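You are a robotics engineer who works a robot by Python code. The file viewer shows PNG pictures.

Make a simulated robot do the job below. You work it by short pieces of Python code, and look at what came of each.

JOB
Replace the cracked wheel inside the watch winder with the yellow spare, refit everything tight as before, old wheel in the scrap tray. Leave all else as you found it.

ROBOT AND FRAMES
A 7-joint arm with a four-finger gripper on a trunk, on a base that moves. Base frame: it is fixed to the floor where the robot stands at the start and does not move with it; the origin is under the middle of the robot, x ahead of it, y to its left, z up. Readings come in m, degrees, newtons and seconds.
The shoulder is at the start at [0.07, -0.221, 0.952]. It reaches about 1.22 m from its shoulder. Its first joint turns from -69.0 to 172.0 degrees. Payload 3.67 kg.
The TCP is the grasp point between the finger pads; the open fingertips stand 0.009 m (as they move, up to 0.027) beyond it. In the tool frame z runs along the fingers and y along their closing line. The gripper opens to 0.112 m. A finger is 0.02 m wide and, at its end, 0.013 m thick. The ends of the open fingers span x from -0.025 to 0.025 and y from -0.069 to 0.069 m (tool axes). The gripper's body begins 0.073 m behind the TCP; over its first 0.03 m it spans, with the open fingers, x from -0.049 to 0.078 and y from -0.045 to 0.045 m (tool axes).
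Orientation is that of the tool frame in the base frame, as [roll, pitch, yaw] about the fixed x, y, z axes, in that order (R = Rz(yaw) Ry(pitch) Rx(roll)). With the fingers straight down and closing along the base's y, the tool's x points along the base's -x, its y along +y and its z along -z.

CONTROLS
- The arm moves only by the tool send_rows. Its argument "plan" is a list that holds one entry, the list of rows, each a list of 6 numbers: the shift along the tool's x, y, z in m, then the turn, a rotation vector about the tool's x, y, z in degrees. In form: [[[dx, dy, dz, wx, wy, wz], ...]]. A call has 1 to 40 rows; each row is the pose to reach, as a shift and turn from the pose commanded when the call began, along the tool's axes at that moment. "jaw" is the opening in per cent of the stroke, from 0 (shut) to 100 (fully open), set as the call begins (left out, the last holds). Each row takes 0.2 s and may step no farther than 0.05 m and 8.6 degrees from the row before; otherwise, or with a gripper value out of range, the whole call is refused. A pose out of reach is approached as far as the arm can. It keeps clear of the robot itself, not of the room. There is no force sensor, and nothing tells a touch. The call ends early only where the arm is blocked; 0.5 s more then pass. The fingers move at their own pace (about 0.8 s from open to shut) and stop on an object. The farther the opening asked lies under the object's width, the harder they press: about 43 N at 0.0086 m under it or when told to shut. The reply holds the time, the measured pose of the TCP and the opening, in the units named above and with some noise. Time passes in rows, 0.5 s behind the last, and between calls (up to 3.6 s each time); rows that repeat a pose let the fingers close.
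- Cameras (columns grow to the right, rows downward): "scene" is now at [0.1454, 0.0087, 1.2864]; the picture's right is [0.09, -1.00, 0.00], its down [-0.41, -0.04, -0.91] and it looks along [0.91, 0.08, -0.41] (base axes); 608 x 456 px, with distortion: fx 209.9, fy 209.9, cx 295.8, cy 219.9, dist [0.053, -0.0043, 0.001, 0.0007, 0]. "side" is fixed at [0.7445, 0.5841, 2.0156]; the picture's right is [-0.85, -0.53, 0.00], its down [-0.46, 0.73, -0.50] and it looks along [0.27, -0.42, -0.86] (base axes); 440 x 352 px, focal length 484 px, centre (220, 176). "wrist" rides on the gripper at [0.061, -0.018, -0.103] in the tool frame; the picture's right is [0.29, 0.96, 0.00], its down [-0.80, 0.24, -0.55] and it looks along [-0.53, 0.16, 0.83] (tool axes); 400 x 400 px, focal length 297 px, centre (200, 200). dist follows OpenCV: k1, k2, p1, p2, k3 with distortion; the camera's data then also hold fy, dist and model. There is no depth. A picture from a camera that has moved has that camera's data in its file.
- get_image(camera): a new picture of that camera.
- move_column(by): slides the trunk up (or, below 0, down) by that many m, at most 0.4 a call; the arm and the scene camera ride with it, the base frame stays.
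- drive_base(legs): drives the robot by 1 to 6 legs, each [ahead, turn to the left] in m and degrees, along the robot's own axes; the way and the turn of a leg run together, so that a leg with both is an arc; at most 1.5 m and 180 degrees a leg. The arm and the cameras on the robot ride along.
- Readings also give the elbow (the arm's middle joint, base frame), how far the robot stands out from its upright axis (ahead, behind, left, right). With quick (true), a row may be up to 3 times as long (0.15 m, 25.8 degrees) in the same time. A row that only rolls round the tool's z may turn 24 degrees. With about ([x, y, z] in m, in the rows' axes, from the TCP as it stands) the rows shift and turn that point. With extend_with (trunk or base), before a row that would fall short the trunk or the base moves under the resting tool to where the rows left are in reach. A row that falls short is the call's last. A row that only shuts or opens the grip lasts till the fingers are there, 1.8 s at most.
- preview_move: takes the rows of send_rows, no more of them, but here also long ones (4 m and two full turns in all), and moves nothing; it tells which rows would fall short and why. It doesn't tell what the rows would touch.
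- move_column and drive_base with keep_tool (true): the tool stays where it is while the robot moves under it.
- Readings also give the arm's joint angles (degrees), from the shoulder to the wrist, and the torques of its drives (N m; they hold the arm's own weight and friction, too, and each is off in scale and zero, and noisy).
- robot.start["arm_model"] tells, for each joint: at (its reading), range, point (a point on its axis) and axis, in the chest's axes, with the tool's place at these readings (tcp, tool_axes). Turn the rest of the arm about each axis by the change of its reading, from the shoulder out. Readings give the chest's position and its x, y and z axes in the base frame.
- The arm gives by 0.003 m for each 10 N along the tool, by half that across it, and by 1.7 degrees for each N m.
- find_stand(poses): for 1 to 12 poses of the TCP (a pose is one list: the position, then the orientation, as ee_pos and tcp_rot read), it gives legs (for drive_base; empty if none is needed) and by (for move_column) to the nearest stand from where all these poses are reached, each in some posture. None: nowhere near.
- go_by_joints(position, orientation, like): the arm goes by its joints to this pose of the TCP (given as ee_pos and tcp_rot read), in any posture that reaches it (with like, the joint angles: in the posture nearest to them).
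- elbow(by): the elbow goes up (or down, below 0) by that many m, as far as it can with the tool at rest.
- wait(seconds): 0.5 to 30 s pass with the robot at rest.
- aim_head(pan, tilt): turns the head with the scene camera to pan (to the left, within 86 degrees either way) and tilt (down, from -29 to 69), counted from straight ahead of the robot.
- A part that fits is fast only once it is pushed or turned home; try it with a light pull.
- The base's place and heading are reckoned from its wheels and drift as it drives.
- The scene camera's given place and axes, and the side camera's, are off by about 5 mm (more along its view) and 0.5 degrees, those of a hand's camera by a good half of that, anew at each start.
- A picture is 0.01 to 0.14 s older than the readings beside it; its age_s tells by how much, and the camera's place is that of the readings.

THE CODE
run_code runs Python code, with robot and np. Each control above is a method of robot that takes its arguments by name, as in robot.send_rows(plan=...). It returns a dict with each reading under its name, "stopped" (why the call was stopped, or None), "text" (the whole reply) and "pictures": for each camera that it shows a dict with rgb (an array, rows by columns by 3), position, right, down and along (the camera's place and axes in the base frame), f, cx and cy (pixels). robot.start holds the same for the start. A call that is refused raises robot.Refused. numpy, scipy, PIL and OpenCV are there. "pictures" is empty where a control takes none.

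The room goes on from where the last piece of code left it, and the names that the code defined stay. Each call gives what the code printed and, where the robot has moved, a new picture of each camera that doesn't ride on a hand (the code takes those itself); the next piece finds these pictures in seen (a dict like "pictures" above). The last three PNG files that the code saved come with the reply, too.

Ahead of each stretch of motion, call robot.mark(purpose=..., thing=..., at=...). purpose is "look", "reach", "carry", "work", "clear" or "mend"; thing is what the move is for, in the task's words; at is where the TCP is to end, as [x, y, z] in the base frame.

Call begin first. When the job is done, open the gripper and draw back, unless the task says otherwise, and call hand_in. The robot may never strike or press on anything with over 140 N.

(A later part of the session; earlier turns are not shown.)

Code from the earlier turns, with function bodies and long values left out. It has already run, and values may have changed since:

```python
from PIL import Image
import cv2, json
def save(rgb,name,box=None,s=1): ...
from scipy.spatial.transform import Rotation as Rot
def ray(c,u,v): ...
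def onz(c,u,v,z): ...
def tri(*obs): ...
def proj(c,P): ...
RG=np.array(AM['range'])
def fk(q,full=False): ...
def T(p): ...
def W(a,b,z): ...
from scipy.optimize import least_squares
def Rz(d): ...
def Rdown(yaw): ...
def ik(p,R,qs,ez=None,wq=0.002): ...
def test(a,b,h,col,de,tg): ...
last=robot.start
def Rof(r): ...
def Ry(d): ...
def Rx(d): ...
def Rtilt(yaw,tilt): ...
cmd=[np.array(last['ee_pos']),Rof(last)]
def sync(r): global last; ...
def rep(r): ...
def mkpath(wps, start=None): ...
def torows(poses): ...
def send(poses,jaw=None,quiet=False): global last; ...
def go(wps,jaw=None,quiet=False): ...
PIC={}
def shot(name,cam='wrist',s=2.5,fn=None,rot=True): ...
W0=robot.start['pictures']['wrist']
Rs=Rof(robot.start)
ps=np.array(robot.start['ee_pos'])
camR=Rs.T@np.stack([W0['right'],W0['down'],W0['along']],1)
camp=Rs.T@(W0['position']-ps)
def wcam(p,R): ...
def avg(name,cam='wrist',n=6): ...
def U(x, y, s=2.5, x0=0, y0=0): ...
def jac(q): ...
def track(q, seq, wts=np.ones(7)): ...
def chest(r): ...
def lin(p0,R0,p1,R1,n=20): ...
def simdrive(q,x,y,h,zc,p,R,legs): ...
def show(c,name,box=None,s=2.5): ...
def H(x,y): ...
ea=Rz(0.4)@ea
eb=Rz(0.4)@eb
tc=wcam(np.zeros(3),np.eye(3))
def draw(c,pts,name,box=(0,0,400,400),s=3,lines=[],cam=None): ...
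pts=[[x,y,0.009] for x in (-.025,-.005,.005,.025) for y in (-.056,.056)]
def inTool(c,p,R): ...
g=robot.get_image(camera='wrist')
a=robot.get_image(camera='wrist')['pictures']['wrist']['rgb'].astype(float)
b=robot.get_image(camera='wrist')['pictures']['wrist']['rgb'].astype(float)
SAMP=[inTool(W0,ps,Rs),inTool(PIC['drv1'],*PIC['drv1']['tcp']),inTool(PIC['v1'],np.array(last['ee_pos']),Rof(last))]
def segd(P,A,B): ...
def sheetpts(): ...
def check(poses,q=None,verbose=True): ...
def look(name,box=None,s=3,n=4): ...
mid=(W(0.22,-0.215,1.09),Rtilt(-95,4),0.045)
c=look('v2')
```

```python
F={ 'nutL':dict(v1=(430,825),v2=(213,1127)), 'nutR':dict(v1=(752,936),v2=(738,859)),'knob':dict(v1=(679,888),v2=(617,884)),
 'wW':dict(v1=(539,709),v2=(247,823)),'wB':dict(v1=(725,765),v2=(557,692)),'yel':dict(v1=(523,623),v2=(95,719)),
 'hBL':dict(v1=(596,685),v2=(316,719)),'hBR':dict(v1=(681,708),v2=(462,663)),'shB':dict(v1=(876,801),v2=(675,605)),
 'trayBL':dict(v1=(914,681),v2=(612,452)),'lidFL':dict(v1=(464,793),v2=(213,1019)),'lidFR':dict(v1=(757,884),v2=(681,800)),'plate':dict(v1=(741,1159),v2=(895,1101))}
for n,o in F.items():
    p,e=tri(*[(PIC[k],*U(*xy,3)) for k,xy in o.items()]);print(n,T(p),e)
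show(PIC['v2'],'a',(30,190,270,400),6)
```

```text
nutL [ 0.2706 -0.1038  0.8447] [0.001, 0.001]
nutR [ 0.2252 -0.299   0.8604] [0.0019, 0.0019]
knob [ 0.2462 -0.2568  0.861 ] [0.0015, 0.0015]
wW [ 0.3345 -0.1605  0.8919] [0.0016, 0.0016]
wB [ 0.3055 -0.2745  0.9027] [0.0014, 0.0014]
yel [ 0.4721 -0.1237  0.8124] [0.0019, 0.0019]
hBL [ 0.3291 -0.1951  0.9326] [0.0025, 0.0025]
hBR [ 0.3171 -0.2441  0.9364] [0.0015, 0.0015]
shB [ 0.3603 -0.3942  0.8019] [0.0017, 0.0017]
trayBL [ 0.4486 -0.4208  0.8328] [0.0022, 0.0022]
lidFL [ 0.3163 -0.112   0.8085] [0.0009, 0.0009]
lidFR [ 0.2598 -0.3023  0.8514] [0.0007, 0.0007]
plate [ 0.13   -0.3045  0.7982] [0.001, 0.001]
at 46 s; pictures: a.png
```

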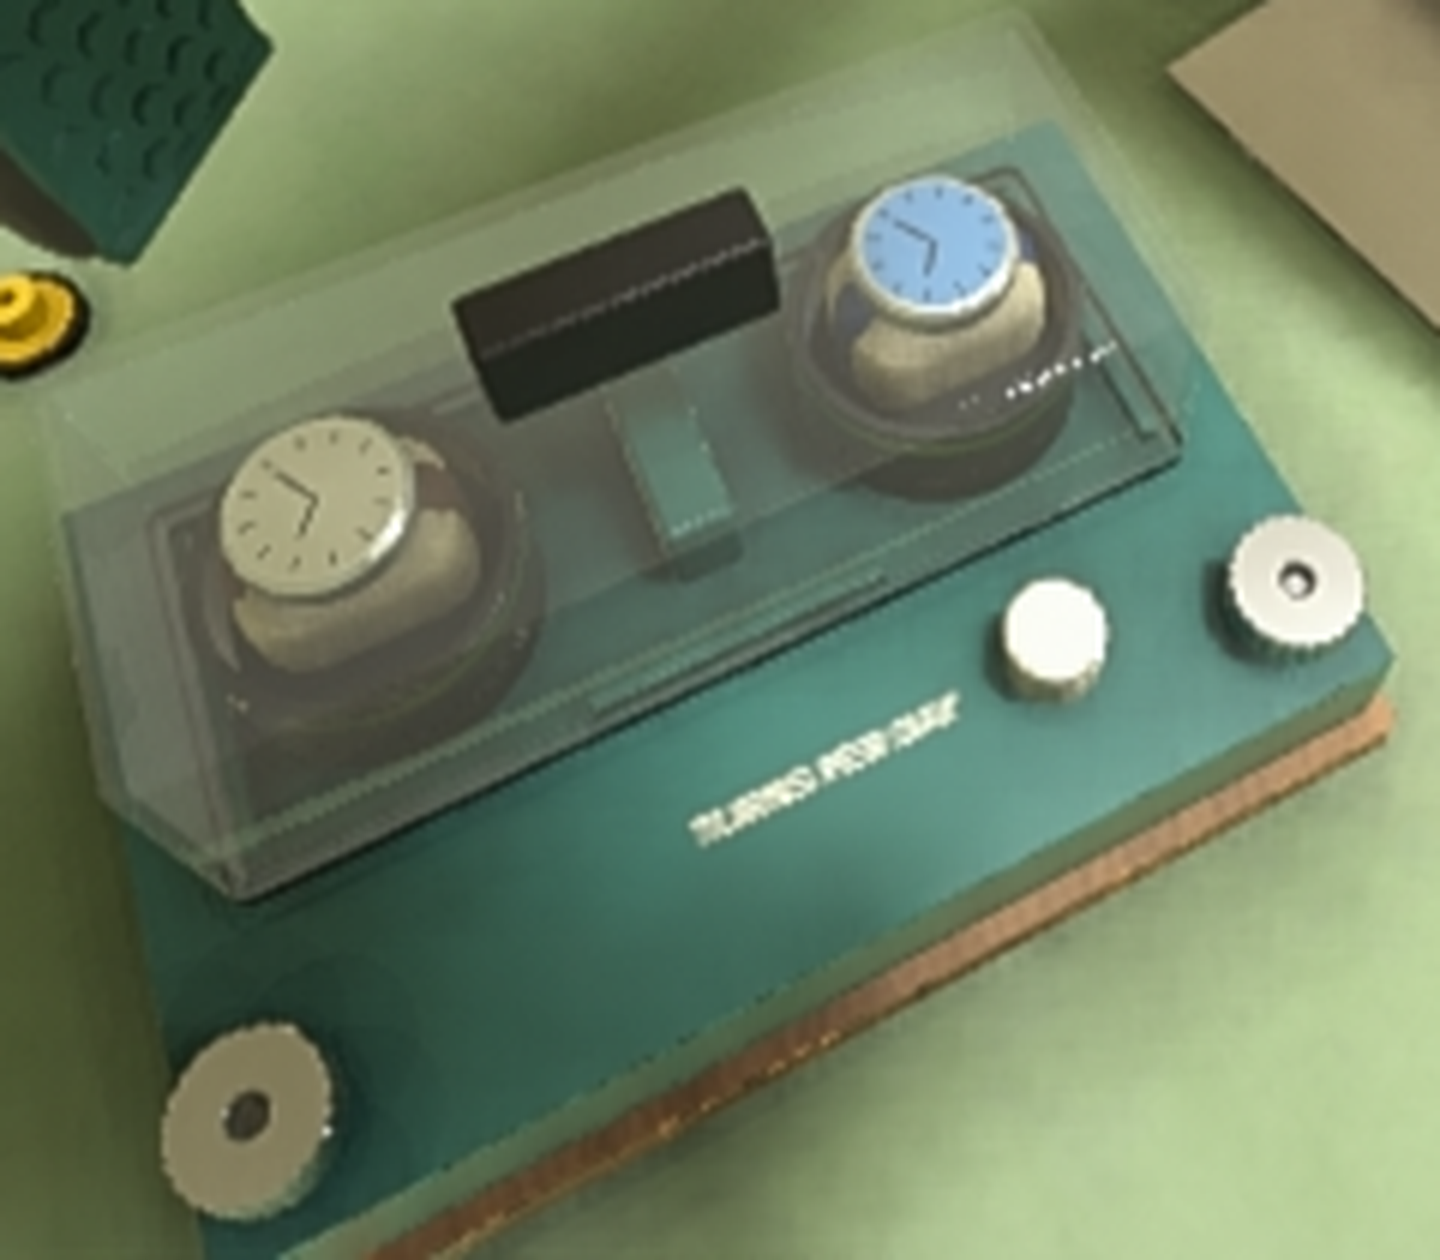

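```python
r=go([(W(.317,-.221,.985),Rdown(-141.3),.04)]);c=look('v3')
```

```text
t 48.0 stop None p [1.1814 0.1706 0.9833] T [ 0.3159 -0.2215  0.9833] yaw -141.1 zax [-0.004 -0.003 -1.   ] w 0.1118 
  q [91.3, 47.4, 69.7, 101.8, 86.9, 71.2, 13.9] elbT [ 0.3  -0.68  1.36] chest z 1.3679 
  tq [42.9, 1.12, 19.19, 1.7, 0.25, -0.39, 0.01]
  err mm [-1.1553  0.3652 -1.7   ]
v3 cam in cmd frame [  58.3101  -18.3325 -102.    ] [ 0.07 -0.26 -0.2 ]
at 48 s; pictures: scene, side, v3.png
```

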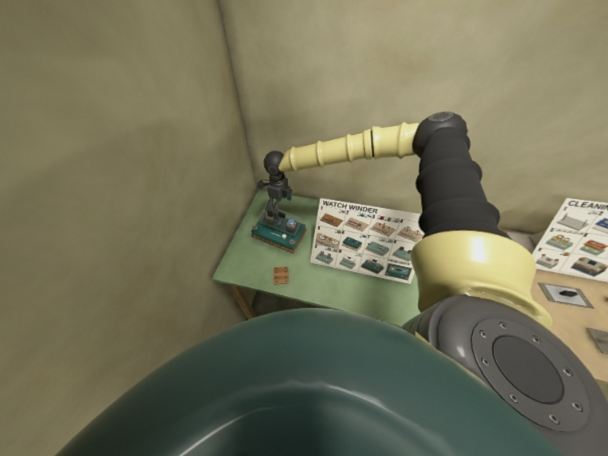

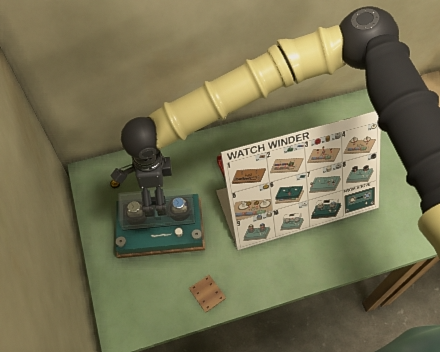

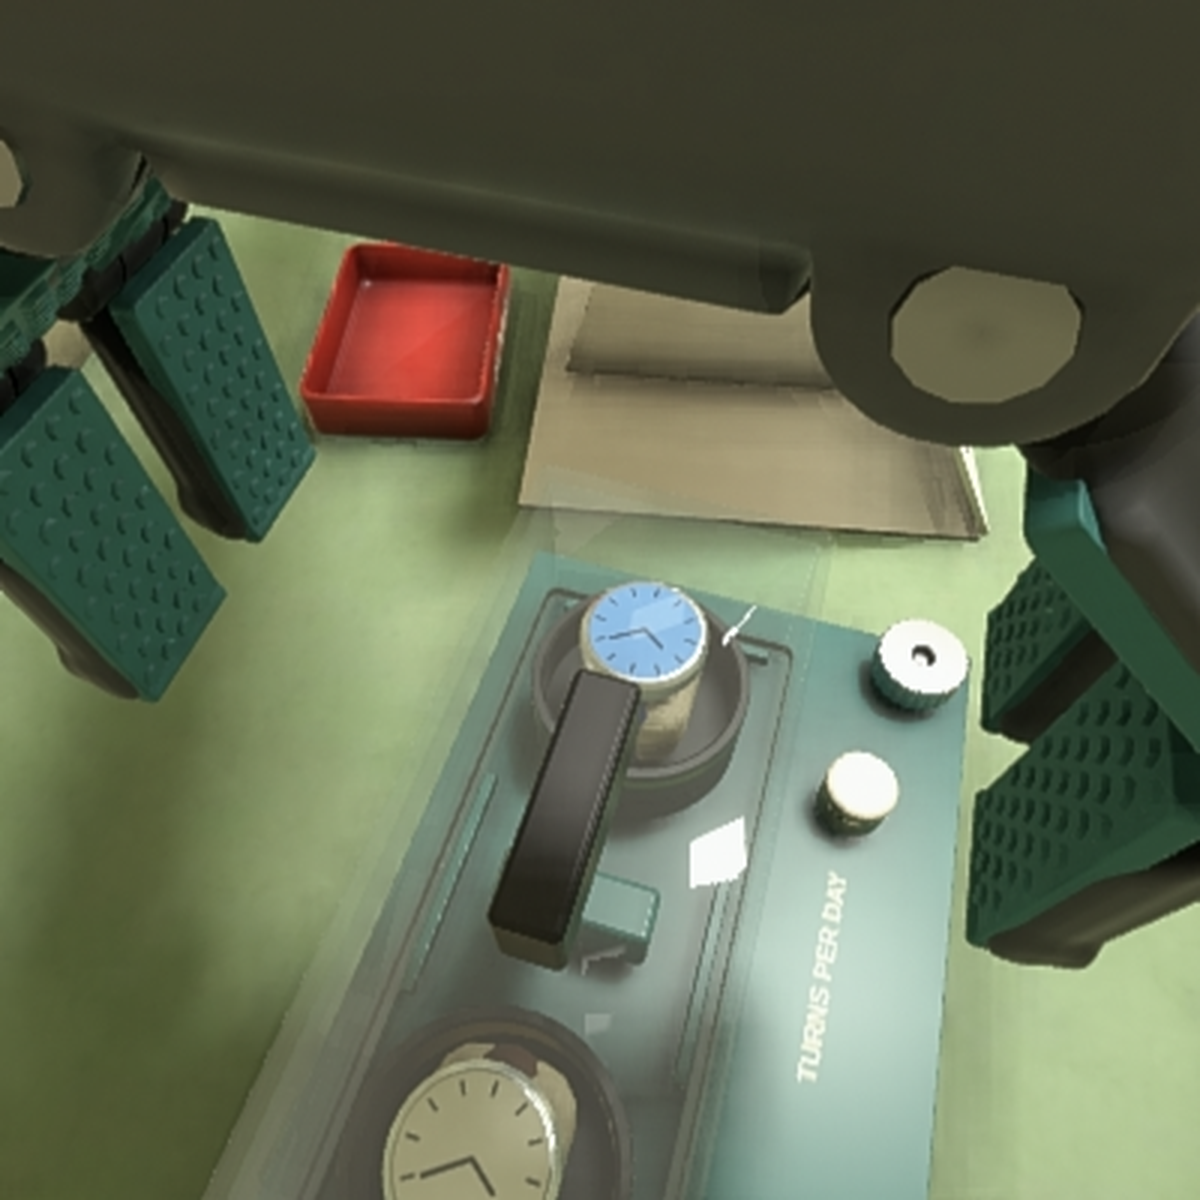

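```python
print([ (s[0]*1000).round(1).tolist() for s in SAMP])
for i in range(4):
    r=robot.wait(seconds=0.5);c=robot.get_image(camera='wrist')['pictures']['wrist']
    print(((np.array(r['ee_pos'])-cmd[0])*1000).round(1),r['tcp_rot'],r['joint angles'],r['gripper_width'],'cam',(inTool(c,*cmd)[0]*1000).round(1),inTool(c,*cmd)[1].round(2))
last=r
c=avg('v3b');print(np.abs(c['rgb'].astype(float)-PIC['v3']['rgb']).mean(),cv2.phaseCorrelate(c['rgb'][10:220,110:290,1].astype(np.float32),PIC['v3']['rgb'][10:220,110:290,1].astype(np.float32)))
```

```text
[[62.2, -19.0, -104.7], [60.5, -20.7, -103.9], [61.1, -19.2, -103.4], [58.3, -20.3, -105.0], [58.5, -17.1, -104.0]]
[-1.3  0.3 -1.4] [180.0, 0.3, 38.9] [91.3, 47.4, 69.7, 101.9, 86.8, 71.2, 13.9] 0.1118 cam [  57.7  -18.8 -102.4] [ 0.05 -0.12 -0.24]
[-1.3  0.3 -1.3] [180.0, 0.3, 38.9] [91.3, 47.4, 69.7, 101.9, 86.8, 71.2, 13.9] 0.1118 cam [  57.7  -18.8 -102.5] [ 0.05 -0.12 -0.26]
[-1.3  0.3 -1.3] [180.0, 0.3, 39.0] [91.3, 47.4, 69.7, 101.9, 86.8, 71.2, 13.9] 0.1118 cam [  57.7  -18.8 -102.5] [ 0.05 -0.12 -0.26]
[-1.3  0.3 -1.3] [180.0, 0.3, 39.0] [91.3, 47.4, 69.7, 101.9, 86.8, 71.2, 13.9] 0.1118 cam [  57.6  -18.9 -102.5] [ 0.05 -0.12 -0.26]
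2.09035625 ((0.011158862438946926, 0.0627778817577962), 0.9877472292739178)
at 50 s; pictures: scene, side
```

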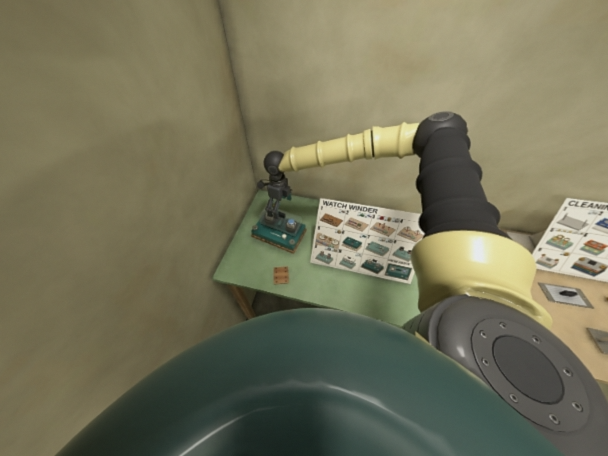

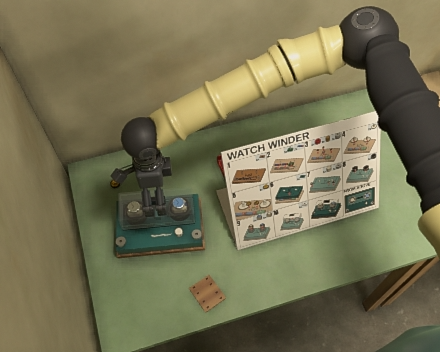

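```python
def tiles(items,name,r=14,s=10,cols=6):
    # items: (label,picture name,(x,y) in turned-over 1x pixels)
    T_=[]
    for lab,k,(x,y) in items:
        im=np.ascontiguousarray(PIC[k]['rgb'][::-1,::-1]);n=2*r*s
        M=np.array([[1/s,0,x-(n/2)/s],[0,1/s,y-(n/2)/s]])
        t=cv2.warpAffine(im,M,(n,n),flags=cv2.INTER_CUBIC|cv2.WARP_INVERSE_MAP)
        cv2.drawMarker(t,(n//2,n//2),(255,0,0),cv2.MARKER_CROSS,12,1);cv2.putText(t,lab+' '+k,(3,14),0,.5,(255,0,255),1);T_.append(t)
    while len(T_)%cols: T_.append(np.zeros_like(T_[0]))
    Image.fromarray(np.vstack([np.hstack(T_[i:i+cols]) for i in range(0,len(T_),cols)])).save(name+'.png')
F['nutR']['v3']=(923,656);F['knob']['v3']=(862,787);F['wB']['v3']=(644,631);F['wW']['v3']=(472,1159);F['hBL']['v3']=(489,916);F['hBR']['v3']=(579,671);F['shB']['v3']=(519,504)
F['hFL']=dict(v2=(326,749),v3=(560,941));F['hFR']=dict(v2=(476,692),v3=(641,686))
F['cBR']=dict(v1=(807,775),v2=(615,629),v3=(538,552))
for k in ('lidFL','lidFR','trayBL'): F.pop(k)
OB={n:{k:np.array([(x+.5)/3-.5,(y+.5)/3-.5]) for k,(x,y) in o.items()} for n,o in F.items()}
tiles([(n,k,xy) for n,o in OB.items() for k,xy in o.items()],'a',r=12,s=10)
```

```text
at 50 s; pictures: a.png
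```

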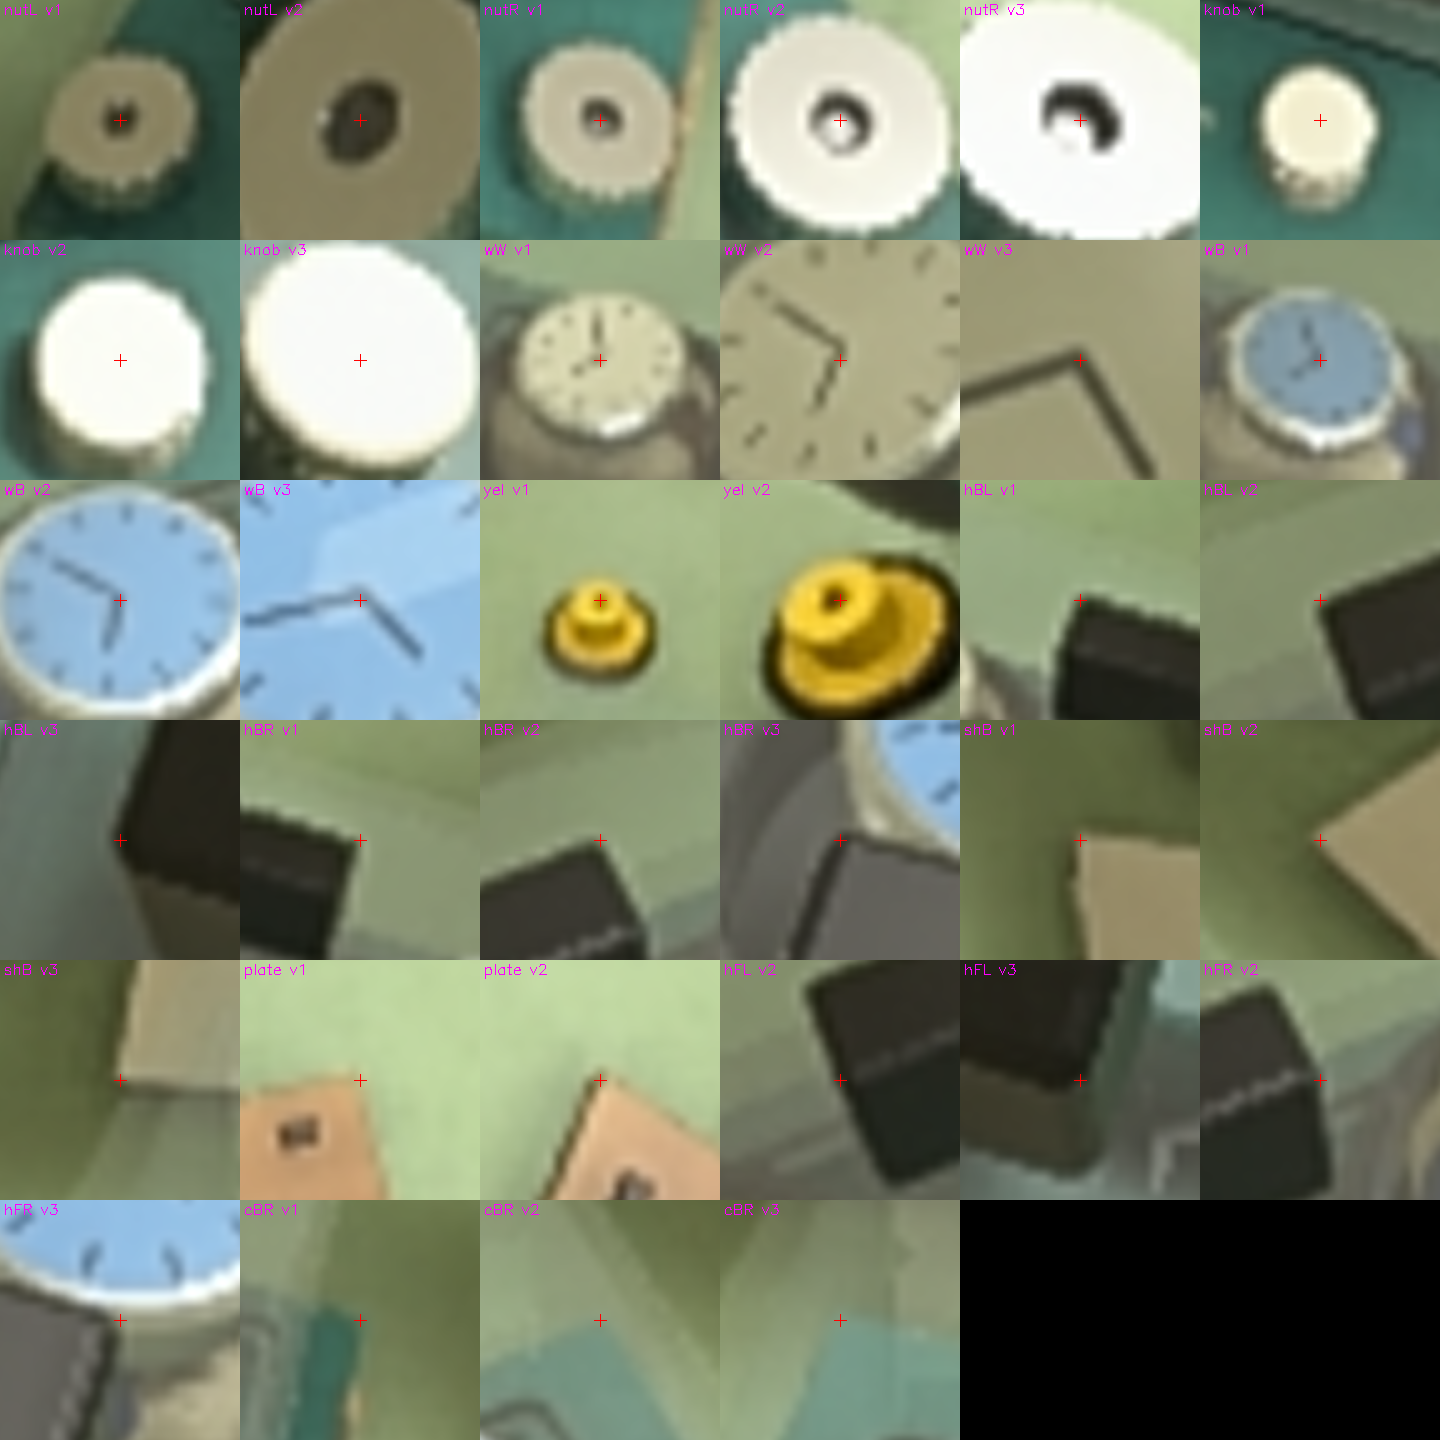

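```python
corr={('nutR','v1'):(.2,-.2),('nutR','v2'):(.1,.2),('knob','v1'):(-.2,.3),('knob','v2'):(.2,.2),('wW','v2'):(.3,-.8),('wW','v3'):(0,-.4),('wB','v1'):(-.4,-.3),('wB','v2'):(-.1,-.5),('wB','v3'):(0,-.6),('yel','v2'):(-.7,-.1),('hBL','v1'):(-.2,-.5),('hBL','v2'):(-.2,-.1),('hBL','v3'):(-.6,0),('hBR','v1'):(-.2,.6),('hBR','v2'):(0,.2),('hBR','v3'):(-.2,-.9),('shB','v1'):(-.2,-.8),('shB','v3'):(-.5,-.2),('plate','v1'):(-.2,-.8),('plate','v2'):(0,-.9),('hFL','v3'):(.3,1.0),('hFR','v2'):(-.7,-.7),('hFR','v3'):(0,-.2),('cBR','v1'):(0,-.4),('cBR','v2'):(.4,0),('cBR','v3'):(0,-.8)}
for (n,k),d in corr.items(): OB[n][k]=OB[n][k]+d
PIC['v1']['cmd']=(np.array([1.0177,0.3244,1.2513]),Rot.from_euler('xyz',[180,10,130.9],degrees=True).as_matrix())
FING=[([x,.056,.009],((px+.5)/7-.5,60+(py+.5)/7-.5)) for x,(px,py) in zip((-.025,-.005,.005,.025),[(737,640),(606,848),(528,966),(362,1222)])]+[([x,-.056,.009],(290+(px+.5)/7-.5,150+(py+.5)/7-.5)) for x,(px,py) in zip((-.025,-.005,.005,.025),[(275,380),(259,647),(248,800),(227,1150)])]
camp0=np.array([.061,-.018,-.103]);camR0=camR.copy();FOC=297.1
def pj(p,R,cp,cR,P,f=None):
    X=(np.atleast_2d(P)-(p+R@cp))@(R@cR);return 199-(f or FOC)*X[:,:2]/X[:,2:]
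def BA(OB,sp=0.0005,sr=0.12,same=[]):
    global camp,camR,PTS,POSE
    names=[n for n in OB if len(OB[n])>1];views=sorted({k for n in names for k in OB[n]})
    P0=[tri(*[(wcam(*PIC[k]['cmd']),399-xy[0],399-xy[1]) for k,xy in OB[n].items()])[0] for n in names]
    def unpack(x):
        cp=camp0+x[:3];cR=Rot.from_rotvec(x[3:6]).as_matrix()@camR0
        V={k:(PIC[k]['cmd'][0]+x[9+6*i:12+6*i],Rot.from_rotvec(x[12+6*i:15+6*i]).as_matrix()@PIC[k]['cmd'][1]) for i,k in enumerate(views)}
        return cp,cR,V,dict(zip(names,x[9+6*len(views):].reshape(-1,3)))
    def f(x):
        cp,cR,V,P=unpack(x);r=[]
        for n in names:
            for k,xy in OB[n].items(): r.append((pj(*V[k],cp,cR,P[n])[0]-xy)/0.5)
        for X,xy in FING:
            X=np.array(X);X=X+[np.sign(X[0]-np.sign(X[0])*.015)*x[8],np.sign(X[1])*x[6],x[7]]
            r.append((pj(np.zeros(3),np.eye(3),cp,cR,X)[0]-xy)/0.6)
        r+= [x[:3]/0.003,x[3:6]/np.radians(.4),x[6:9]/0.0005]
        for i in range(len(views)): r+=[x[9+6*i:12+6*i]/sp,x[12+6*i:15+6*i]/np.radians(sr)]
        for a,b in same: r.append([(P[a][2]-P[b][2])/0.0008])
        return np.concatenate(r)
    s=least_squares(f,np.r_[np.zeros(9+6*len(views)),np.ravel(P0)],loss='soft_l1',f_scale=2,x_scale=0.001)
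    camp,camR,POSE,PTS=unpack(s.x)
    print('cost',s.cost,'n',len(s.fun),'cam',s.x[:3]*1000,np.degrees(s.x[3:6]),'fing',s.x[6:9]*1000)
    for i,k in enumerate(views): print(k,(s.x[9+6*i:12+6*i]*1000).round(2),np.degrees(s.x[12+6*i:15+6*i]).round(2))
    for n in names: print(n,T(PTS[n]),[float(np.linalg.norm(pj(*POSE[k],camp,camR,PTS[n])[0]-xy).round(1)) for k,xy in OB[n].items()])
BA(OB,same=[('nutL','nutR'),('wW','wB'),('hBL','hBR'),('hFL','hBL'),('hFR','hBR')])
```

```text
cost 9.377995836186976 n 116 cam [ 1.6345 -3.1528 -0.5057] [-0.2711 -0.3144 -0.0967] fing [-0.0143  0.0113 -0.0856]
v1 [0.17 0.09 0.06] [ 0.06 -0.07 -0.03]
v2 [-0.22  0.18 -0.24] [0.   0.01 0.  ]
v3 [ 0.04 -0.28  0.18] [-0.01  0.03  0.06]
nutL [ 0.2664 -0.1054  0.8635] [0.1, 0.0]
nutR [ 0.2273 -0.2965  0.8635] [0.3, 0.1, 0.2]
knob [ 0.2479 -0.254   0.8637] [0.3, 0.4, 0.4]
wW [ 0.3319 -0.16    0.903 ] [0.3, 0.5, 0.3]
wB [ 0.309  -0.2728  0.9033] [0.2, 0.0, 0.1]
yel [ 0.4758 -0.1211  0.8161] [0.2, 0.1]
hBL [ 0.3312 -0.1932  0.936 ] [0.4, 0.3, 0.2]
hBR [ 0.3211 -0.2422  0.9355] [0.6, 0.3, 0.3]
shB [ 0.3653 -0.3926  0.8036] [0.2, 0.4, 0.2]
plate [ 0.1339 -0.3014  0.8037] [0.0, 0.0]
hFL [ 0.3186 -0.19    0.9364] [0.7, 0.3]
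hFR [ 0.3088 -0.2392  0.9359] [0.4, 0.2]
cBR [ 0.3463 -0.3339  0.8509] [0.1, 0.2, 0.1]
at 50 s; pictures: none, as the robot has not moved
```

```python
def setK(o,yaw):
    global KO,KY,ku,kv
    KO=np.array([o[0],o[1],0.]);KY=yaw;ku=Rz(yaw)@np.array([1.,0,0]);kv=Rz(yaw)@np.array([0,1.,0])
def K(u,v,z): return KO+u*ku+v*kv+np.array([0,0,z])
def Kc(p): d=np.array(p)-KO; return np.array([d@ku,d@kv,d[2]])
d=(PTS['nutL']-PTS['nutR'])+(PTS['wW']-PTS['wB'])*.5
setK((PTS['wW']+PTS['wB'])/2,np.degrees(np.arctan2(d[1],d[0]))-90);print(KO,KY)
for n in PTS: print(n,Kc(PTS[n]))
def C(k):
    c=wcam(*POSE.get(k,PIC[k]['cmd']));c['rgb']=PIC[k]['rgb'];return c
hc=np.mean([PTS[n] for n in('hBL','hBR','hFL','hFR')],0);print(Kc(hc))
G={}
G['lid']=(K(Kc(hc)[0],0,0.948),Rdown(KY-90))
robot.mark(purpose='reach',thing='clear lid',at=G['lid'][0].tolist())
r=go([(*G['lid'],.012)],jaw=26);c=look('v4')
```

```text
[1.1882 0.1716 0.    ] -51.40647477840622
nutL [-0.0752  0.0979  0.8635]
nutR [-0.0753 -0.0971  0.8635]
knob [-0.0635 -0.0514  0.8637]
wW [-0.0001  0.0575  0.903 ]
wB [ 0.0001 -0.0575  0.9033]
yel [0.1331 0.1245 0.8161]
hBL [0.0059 0.0249 0.936 ]
hBR [ 0.0058 -0.0252  0.9355]
shB [ 0.0793 -0.1636  0.8036]
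plate [-0.1657 -0.1207  0.8037]
hFL [-0.0071  0.0255  0.9364]
hFR [-0.0068 -0.0247  0.9359]
cBR [ 0.0489 -0.11    0.8509]
[-0.0006  0.0001  0.936 ]
t 51.3 stop None p [1.1871 0.172  0.9454] T [ 0.3194 -0.2167  0.9454] yaw -141.1 zax [-0.008 -0.002 -1.   ] w 0.0289 
  q [87.6, 46.0, 70.2, 99.3, 84.7, 69.4, 13.5] elbT [ 0.3  -0.66  1.34] chest z 1.3713 
  tq [42.78, 1.55, 19.4, 1.26, 0.16, -0.43, 0.08]
  err mm [-0.7183 -0.0142 -2.6   ]
v4 cam in cmd frame [  59.6299  -18.1543 -103.3   ] [ 0.4   0.03 -0.32]
at 51 s; pictures: scene, side, v4.png
```

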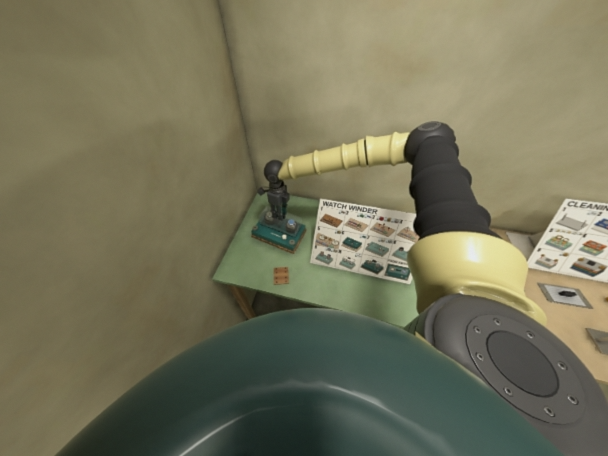

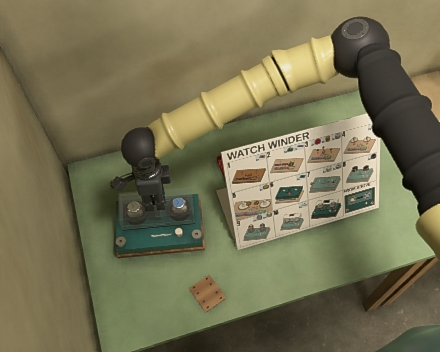

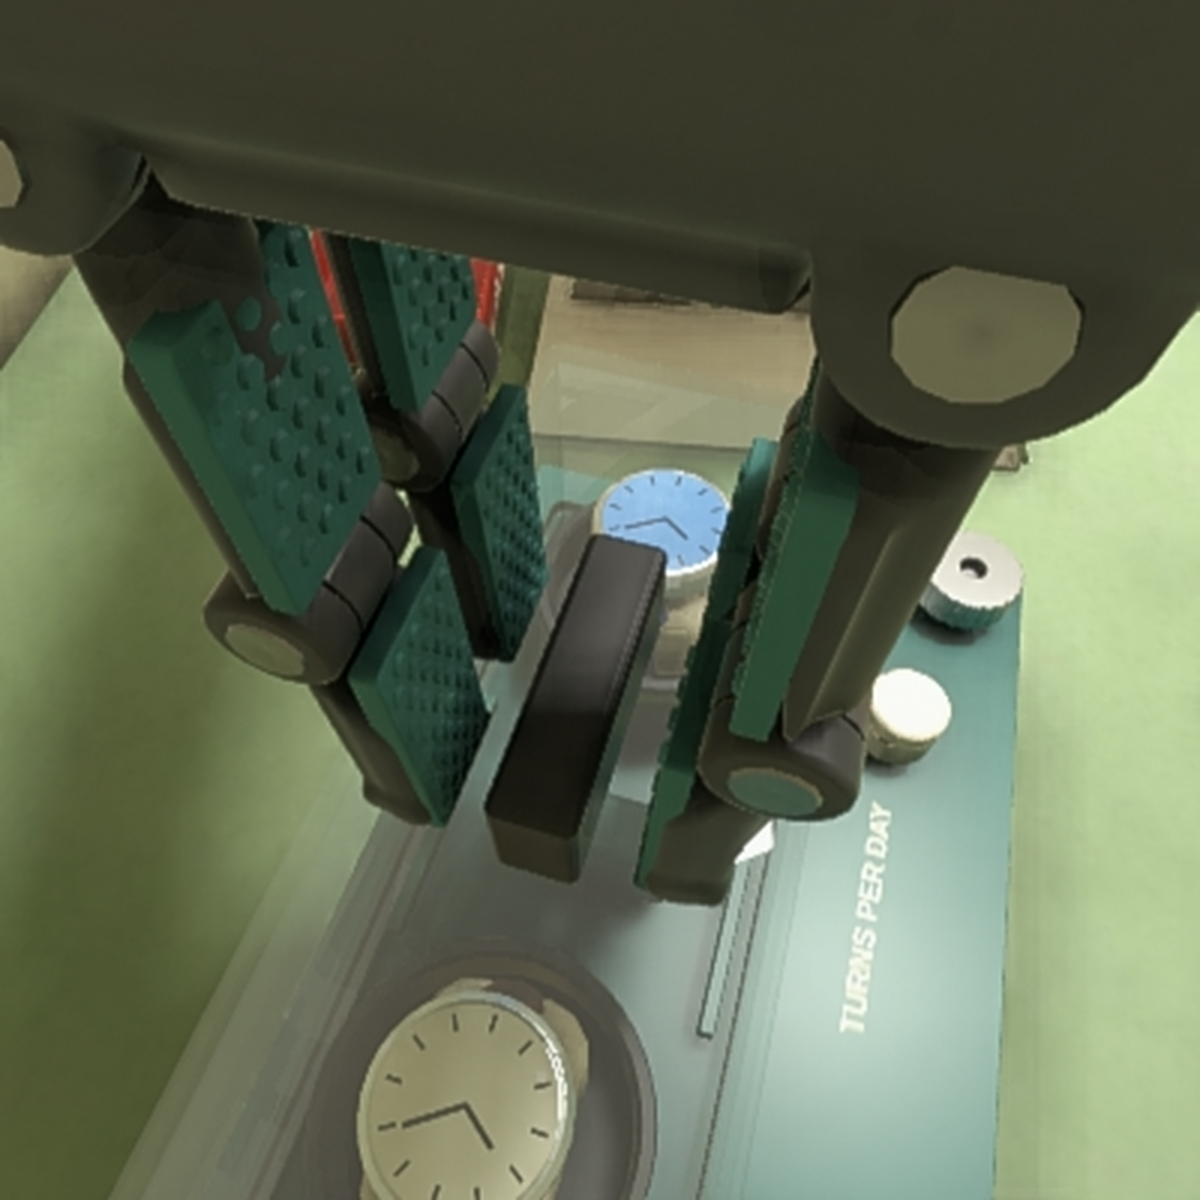

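```python
def add(k,d,s=3):
    for n,(x,y) in d.items(): OB.setdefault(n,{})[k]=np.array([(x+.5)/s-.5,(y+.5)/s-.5])
add('v4',dict(nutR=(973,568),wB=(666,519),wW=(466,1105),hBL=(484,806),hFL=(579,838),hBR=(591,533),hFR=(667,548)))
BA(OB,same=[('nutL','nutR'),('wW','wB'),('hBL','hBR'),('hFL','hBL'),('hFR','hBR')])
def ontool(x,y,axis,val,s=3):
    o,d=ray(wcam(np.zeros(3),np.eye(3)),*U(x,y,s));return o+d*(val-o[axis])/d[axis]
for xy,X in [((443,826),.025),((491,712),.005),((638,882),.025),((513,660),-.005)]: print(ontool(*xy,0,X))
p,R=POSE['v4'];print('handle bottom',tri((C('v4'),*U(497,863,3)),(C('v3'),*U(497,952,3))))
```

```text
cost 14.247510473102173 n 136 cam [ 1.7102 -3.1114 -0.5615] [-0.2545 -0.3317 -0.0847] fing [ 0.0144  0.0087 -0.0782]
v1 [0.14 0.11 0.04] [ 0.07 -0.05 -0.04]
v2 [-0.28  0.15 -0.29] [ 0.01  0.02 -0.02]
v3 [-0.02 -0.43  0.04] [-0.02  0.03  0.03]
v4 [0.15 0.14 0.2 ] [-0.01  0.02  0.06]
nutL [ 0.2665 -0.1055  0.8632] [0.1, 0.0]
nutR [ 0.2271 -0.2966  0.8632] [0.4, 0.2, 0.1, 0.3]
knob [ 0.2479 -0.2542  0.8635] [0.3, 0.4, 0.4]
wW [ 0.3321 -0.1603  0.9029] [0.4, 0.7, 0.1, 0.5]
wB [ 0.3088 -0.2729  0.9031] [0.3, 0.2, 0.2, 0.4]
yel [ 0.4757 -0.1214  0.8162] [0.2, 0.1]
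hBL [ 0.3314 -0.1934  0.9357] [0.4, 0.3, 0.2, 0.2]
hBR [ 0.3214 -0.2424  0.935 ] [0.7, 0.4, 0.2, 0.5]
shB [ 0.3652 -0.3929  0.8035] [0.3, 0.4, 0.2]
plate [ 0.1338 -0.3015  0.8037] [0.1, 0.0]
hFL [ 0.3184 -0.1901  0.9362] [0.9, 0.4, 0.6]
hFR [ 0.3088 -0.2396  0.9358] [0.4, 0.4, 0.3]
cBR [ 0.3463 -0.3342  0.8507] [0.1, 0.2, 0.1]
[0.025  0.0145 0.025 ]
[0.005  0.0145 0.0256]
[ 0.025  -0.0154  0.0237]
[-0.005   0.0144  0.0253]
handle bottom (array([1.212 , 0.1826, 0.9136]), [0.0, 0.0])
at 51 s; pictures: none, as the robot has not moved
```

```python
def here(n=1): return [(cmd[0].copy(),cmd[1].copy())]*n
def up(d): return cmd[0]+np.array([0,0,d])
robot.mark(purpose='reach',thing='clear lid',at=G['lid'][0].tolist())
r=send(here(1),jaw=4);c=look('lid_g')
robot.mark(purpose='carry',thing='clear lid',at=W(.47,-.29,.9).tolist())
r=go([(up(.015),cmd[1],.005)]);c=look('lid_l')
```

```text
t 51.9 stop None p [1.1871 0.1717 0.9475] T [ 0.3195 -0.217   0.9475] yaw -141.4 zax [-0.007 -0.003 -1.   ] w 0.0142 
  q [87.6, 46.1, 70.2, 99.3, 84.8, 69.4, 13.9] elbT [ 0.3  -0.67  1.34] chest z 1.3713 
  tq [42.48, 1.55, 19.36, 2.11, 0.37, -0.35, -0.04]
  err mm [-0.7183 -0.3142 -0.5   ]
lid_g cam in cmd frame [  58.9738  -18.294  -103.7   ] [0.3  0.21 0.08]
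t 53.2 stop None p [1.1863 0.1709 0.9624] T [ 0.3194 -0.2181  0.9624] yaw -141.5 zax [-0.007 -0.003 -1.   ] w 0.0142 
  q [88.8, 46.5, 70.4, 100.0, 85.6, 70.3, 14.0] elbT [ 0.3  -0.67  1.35] chest z 1.3713 
  tq [43.77, 0.93, 20.17, 1.34, 0.26, -0.56, 0.06]
  err mm [-1.5183 -1.1142 -0.6   ]
lid_l cam in cmd frame [  58.6296  -18.8246 -102.1   ] [0.34 0.16 0.2 ]
at 53 s; pictures: scene, side, lid_g.png, lid_l.png
```

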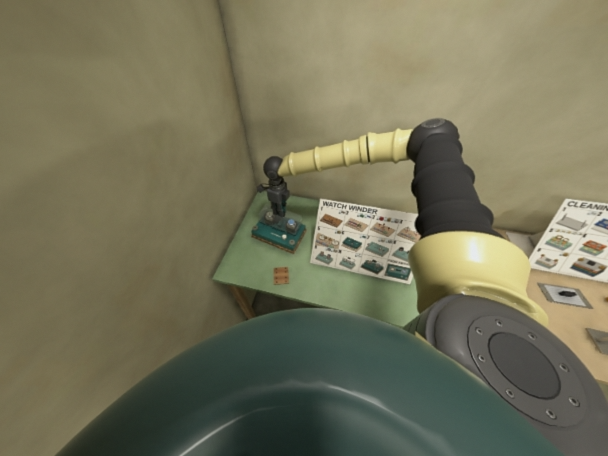

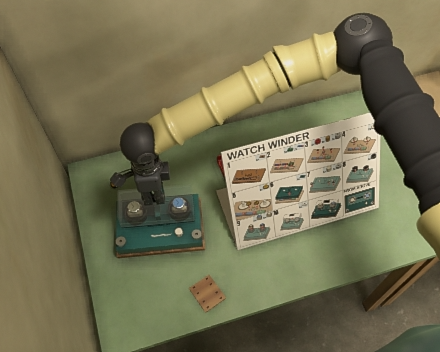

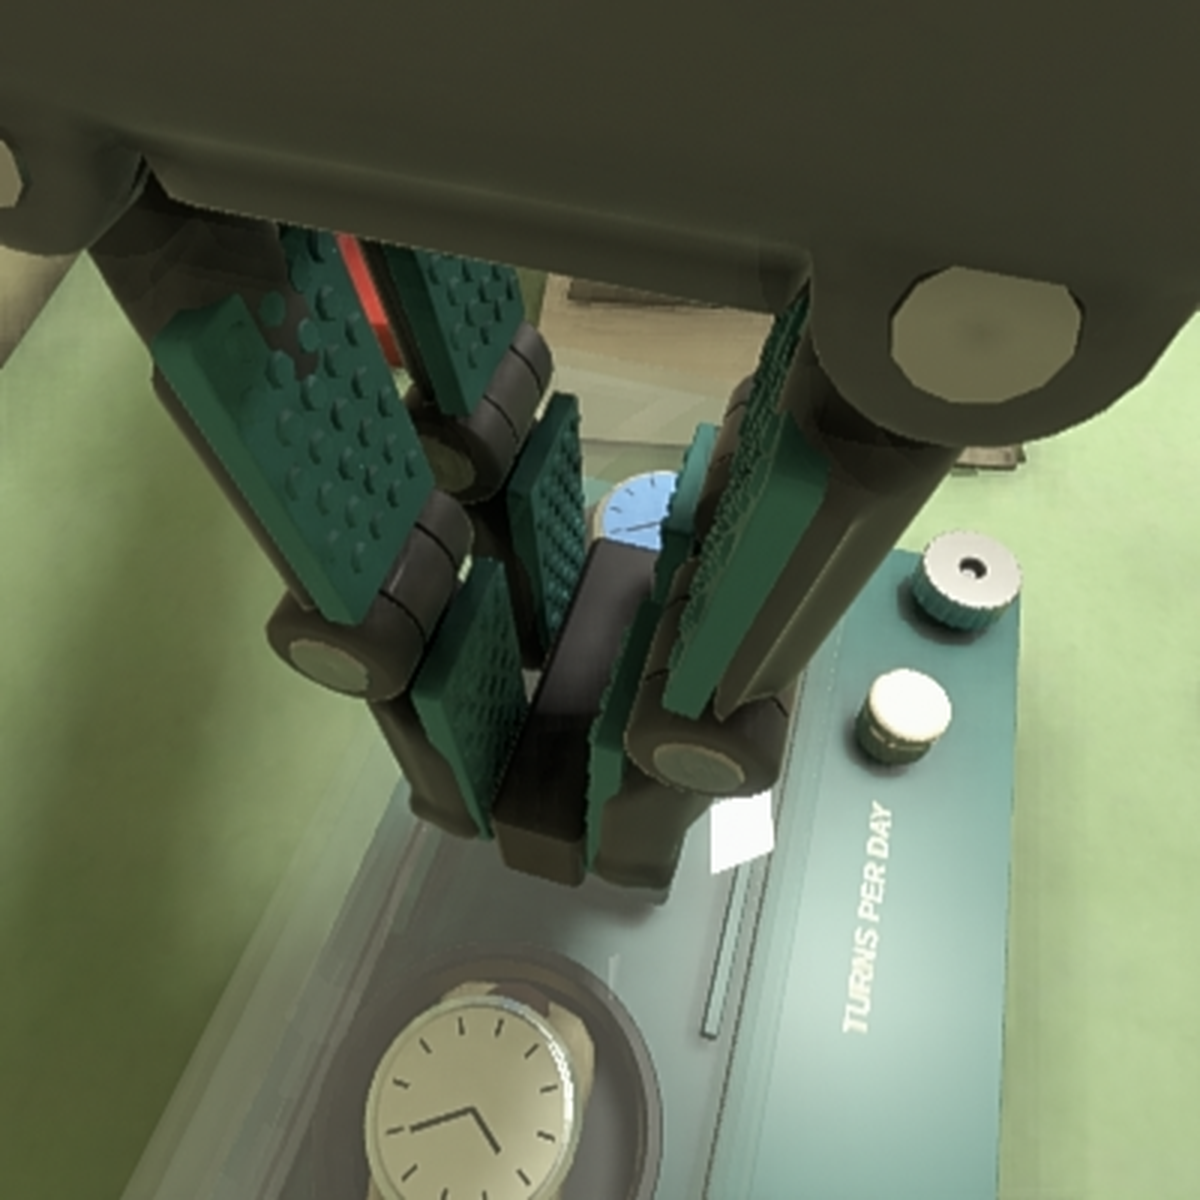

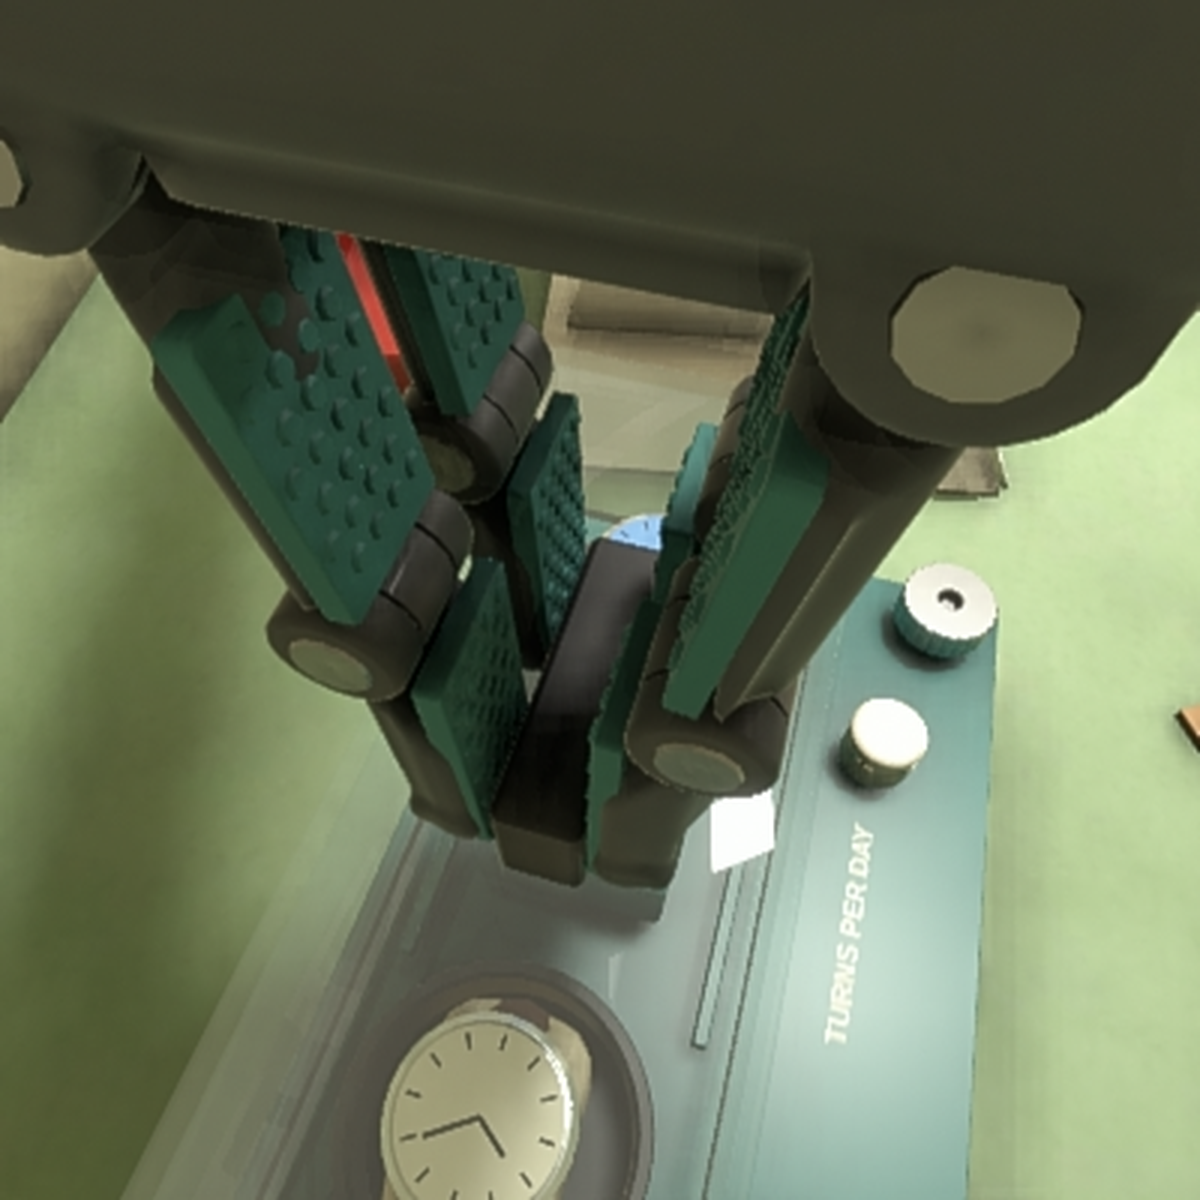

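```python
PL={}
PL['lid']=(K(.135,-.04,.897),Rdown(KY-90))
R=cmd[1]
ps_=mkpath([(K(0,0,1.035),R,.035,.015),(K(.135,-.04,1.035),R,.04,.03),(K(.135,-.04,.915),R,.035),(PL['lid'][0],R,.008)])
check(ps_)
robot.mark(purpose='carry',thing='clear lid',at=PL['lid'][0].tolist())
r=send(ps_);c=look('lid_p')
```

```text
rows 12 q end [84. 49. 70. 85. 88. 65. -3.] margin [ 77.  70.  75.  42.  73.  40. 158.] sheet clear upper/fore/hand [0.177 0.075 0.074] elbow z min 1.32
t 55.7 stop None p [1.2402 0.0407 0.8987] T [ 0.4443 -0.2835  0.8987] yaw -141.4 zax [-0.005 -0.004 -1.   ] w 0.0142 
  q [84.1, 49.3, 70.1, 85.4, 87.9, 65.7, -3.3] elbT [ 0.3  -0.69  1.32] chest z 1.3711 
  tq [39.65, 3.3, 16.72, -0.12, 0.1, -0.34, -0.1]
  err mm [-0.9147 -0.4114  1.7   ]
lid_p cam in cmd frame [  58.7905  -18.6999 -105.3   ] [0.26 0.31 0.2 ]
at 56 s; pictures: scene, side, lid_p.png
```

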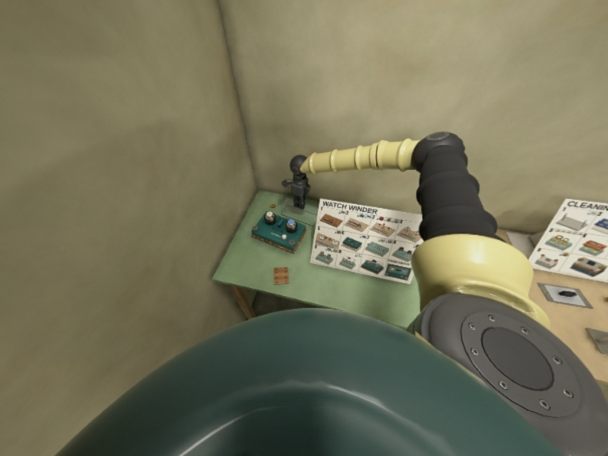

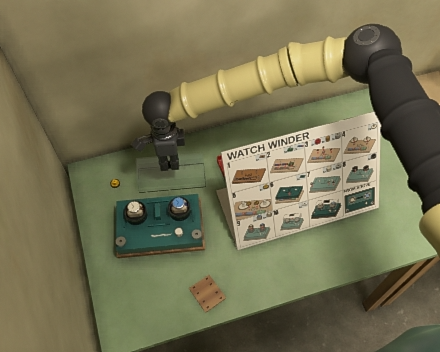

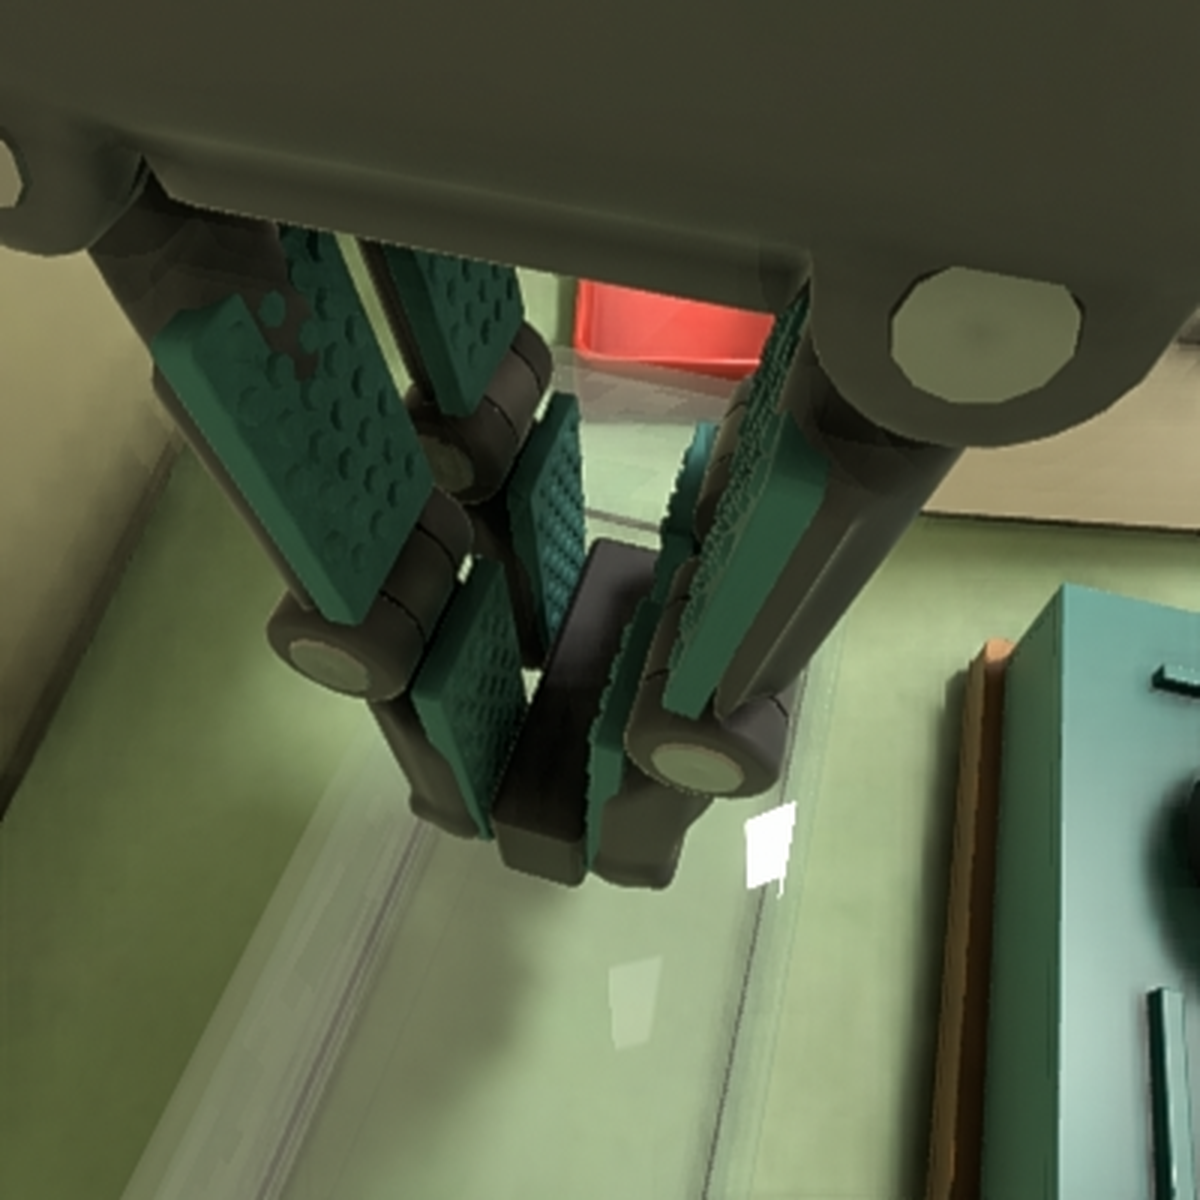

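```python
robot.mark(purpose='clear',thing='clear lid',at=up(.05).tolist())
r=send(here(1),jaw=24);c=look('lid_r')
R=Rdown(KY-90)
robot.mark(purpose='reach',thing='left cup with its watch',at=K(0,.0575,.885).tolist())
r=go([(up(.075),R,.035,.03),(K(0,.0575,.96),R,.04)],jaw=85);c=look('v5')
```

```text
t 56.6 stop None p [1.2405 0.0405 0.8951] T [ 0.4446 -0.2835  0.8951] yaw -141.4 zax [-0.005 -0.002 -1.   ] w 0.0268 
  q [84.0, 49.2, 70.0, 85.3, 87.8, 65.5, -3.3] elbT [ 0.3  -0.69  1.32] chest z 1.3709 
  tq [42.17, 3.9, 17.9, 1.01, 0.3, -0.43, -0.02]
  err mm [-0.6147 -0.6114 -1.9   ]
lid_r cam in cmd frame [  58.5732  -17.4659 -102.6   ] [0.26 0.3  0.13]
t 58.6 stop None p [1.2324 0.2067 0.9585] T [ 0.3319 -0.1611  0.9585] yaw -141.4 zax [-0.005 -0.002 -1.   ] w 0.0954 
  q [88.6, 40.3, 71.0, 93.0, 87.8, 70.3, 12.7] elbT [ 0.3  -0.61  1.35] chest z 1.368 
  tq [45.07, 0.8, 19.98, 0.78, 0.36, -0.47, -0.06]
  err mm [-0.708  -0.7458 -1.5   ]
v5 cam in cmd frame [  57.8062  -18.4178 -103.    ] [0.24 0.3  0.07]
at 59 s; pictures: scene, side, lid_r.png, v5.png
```

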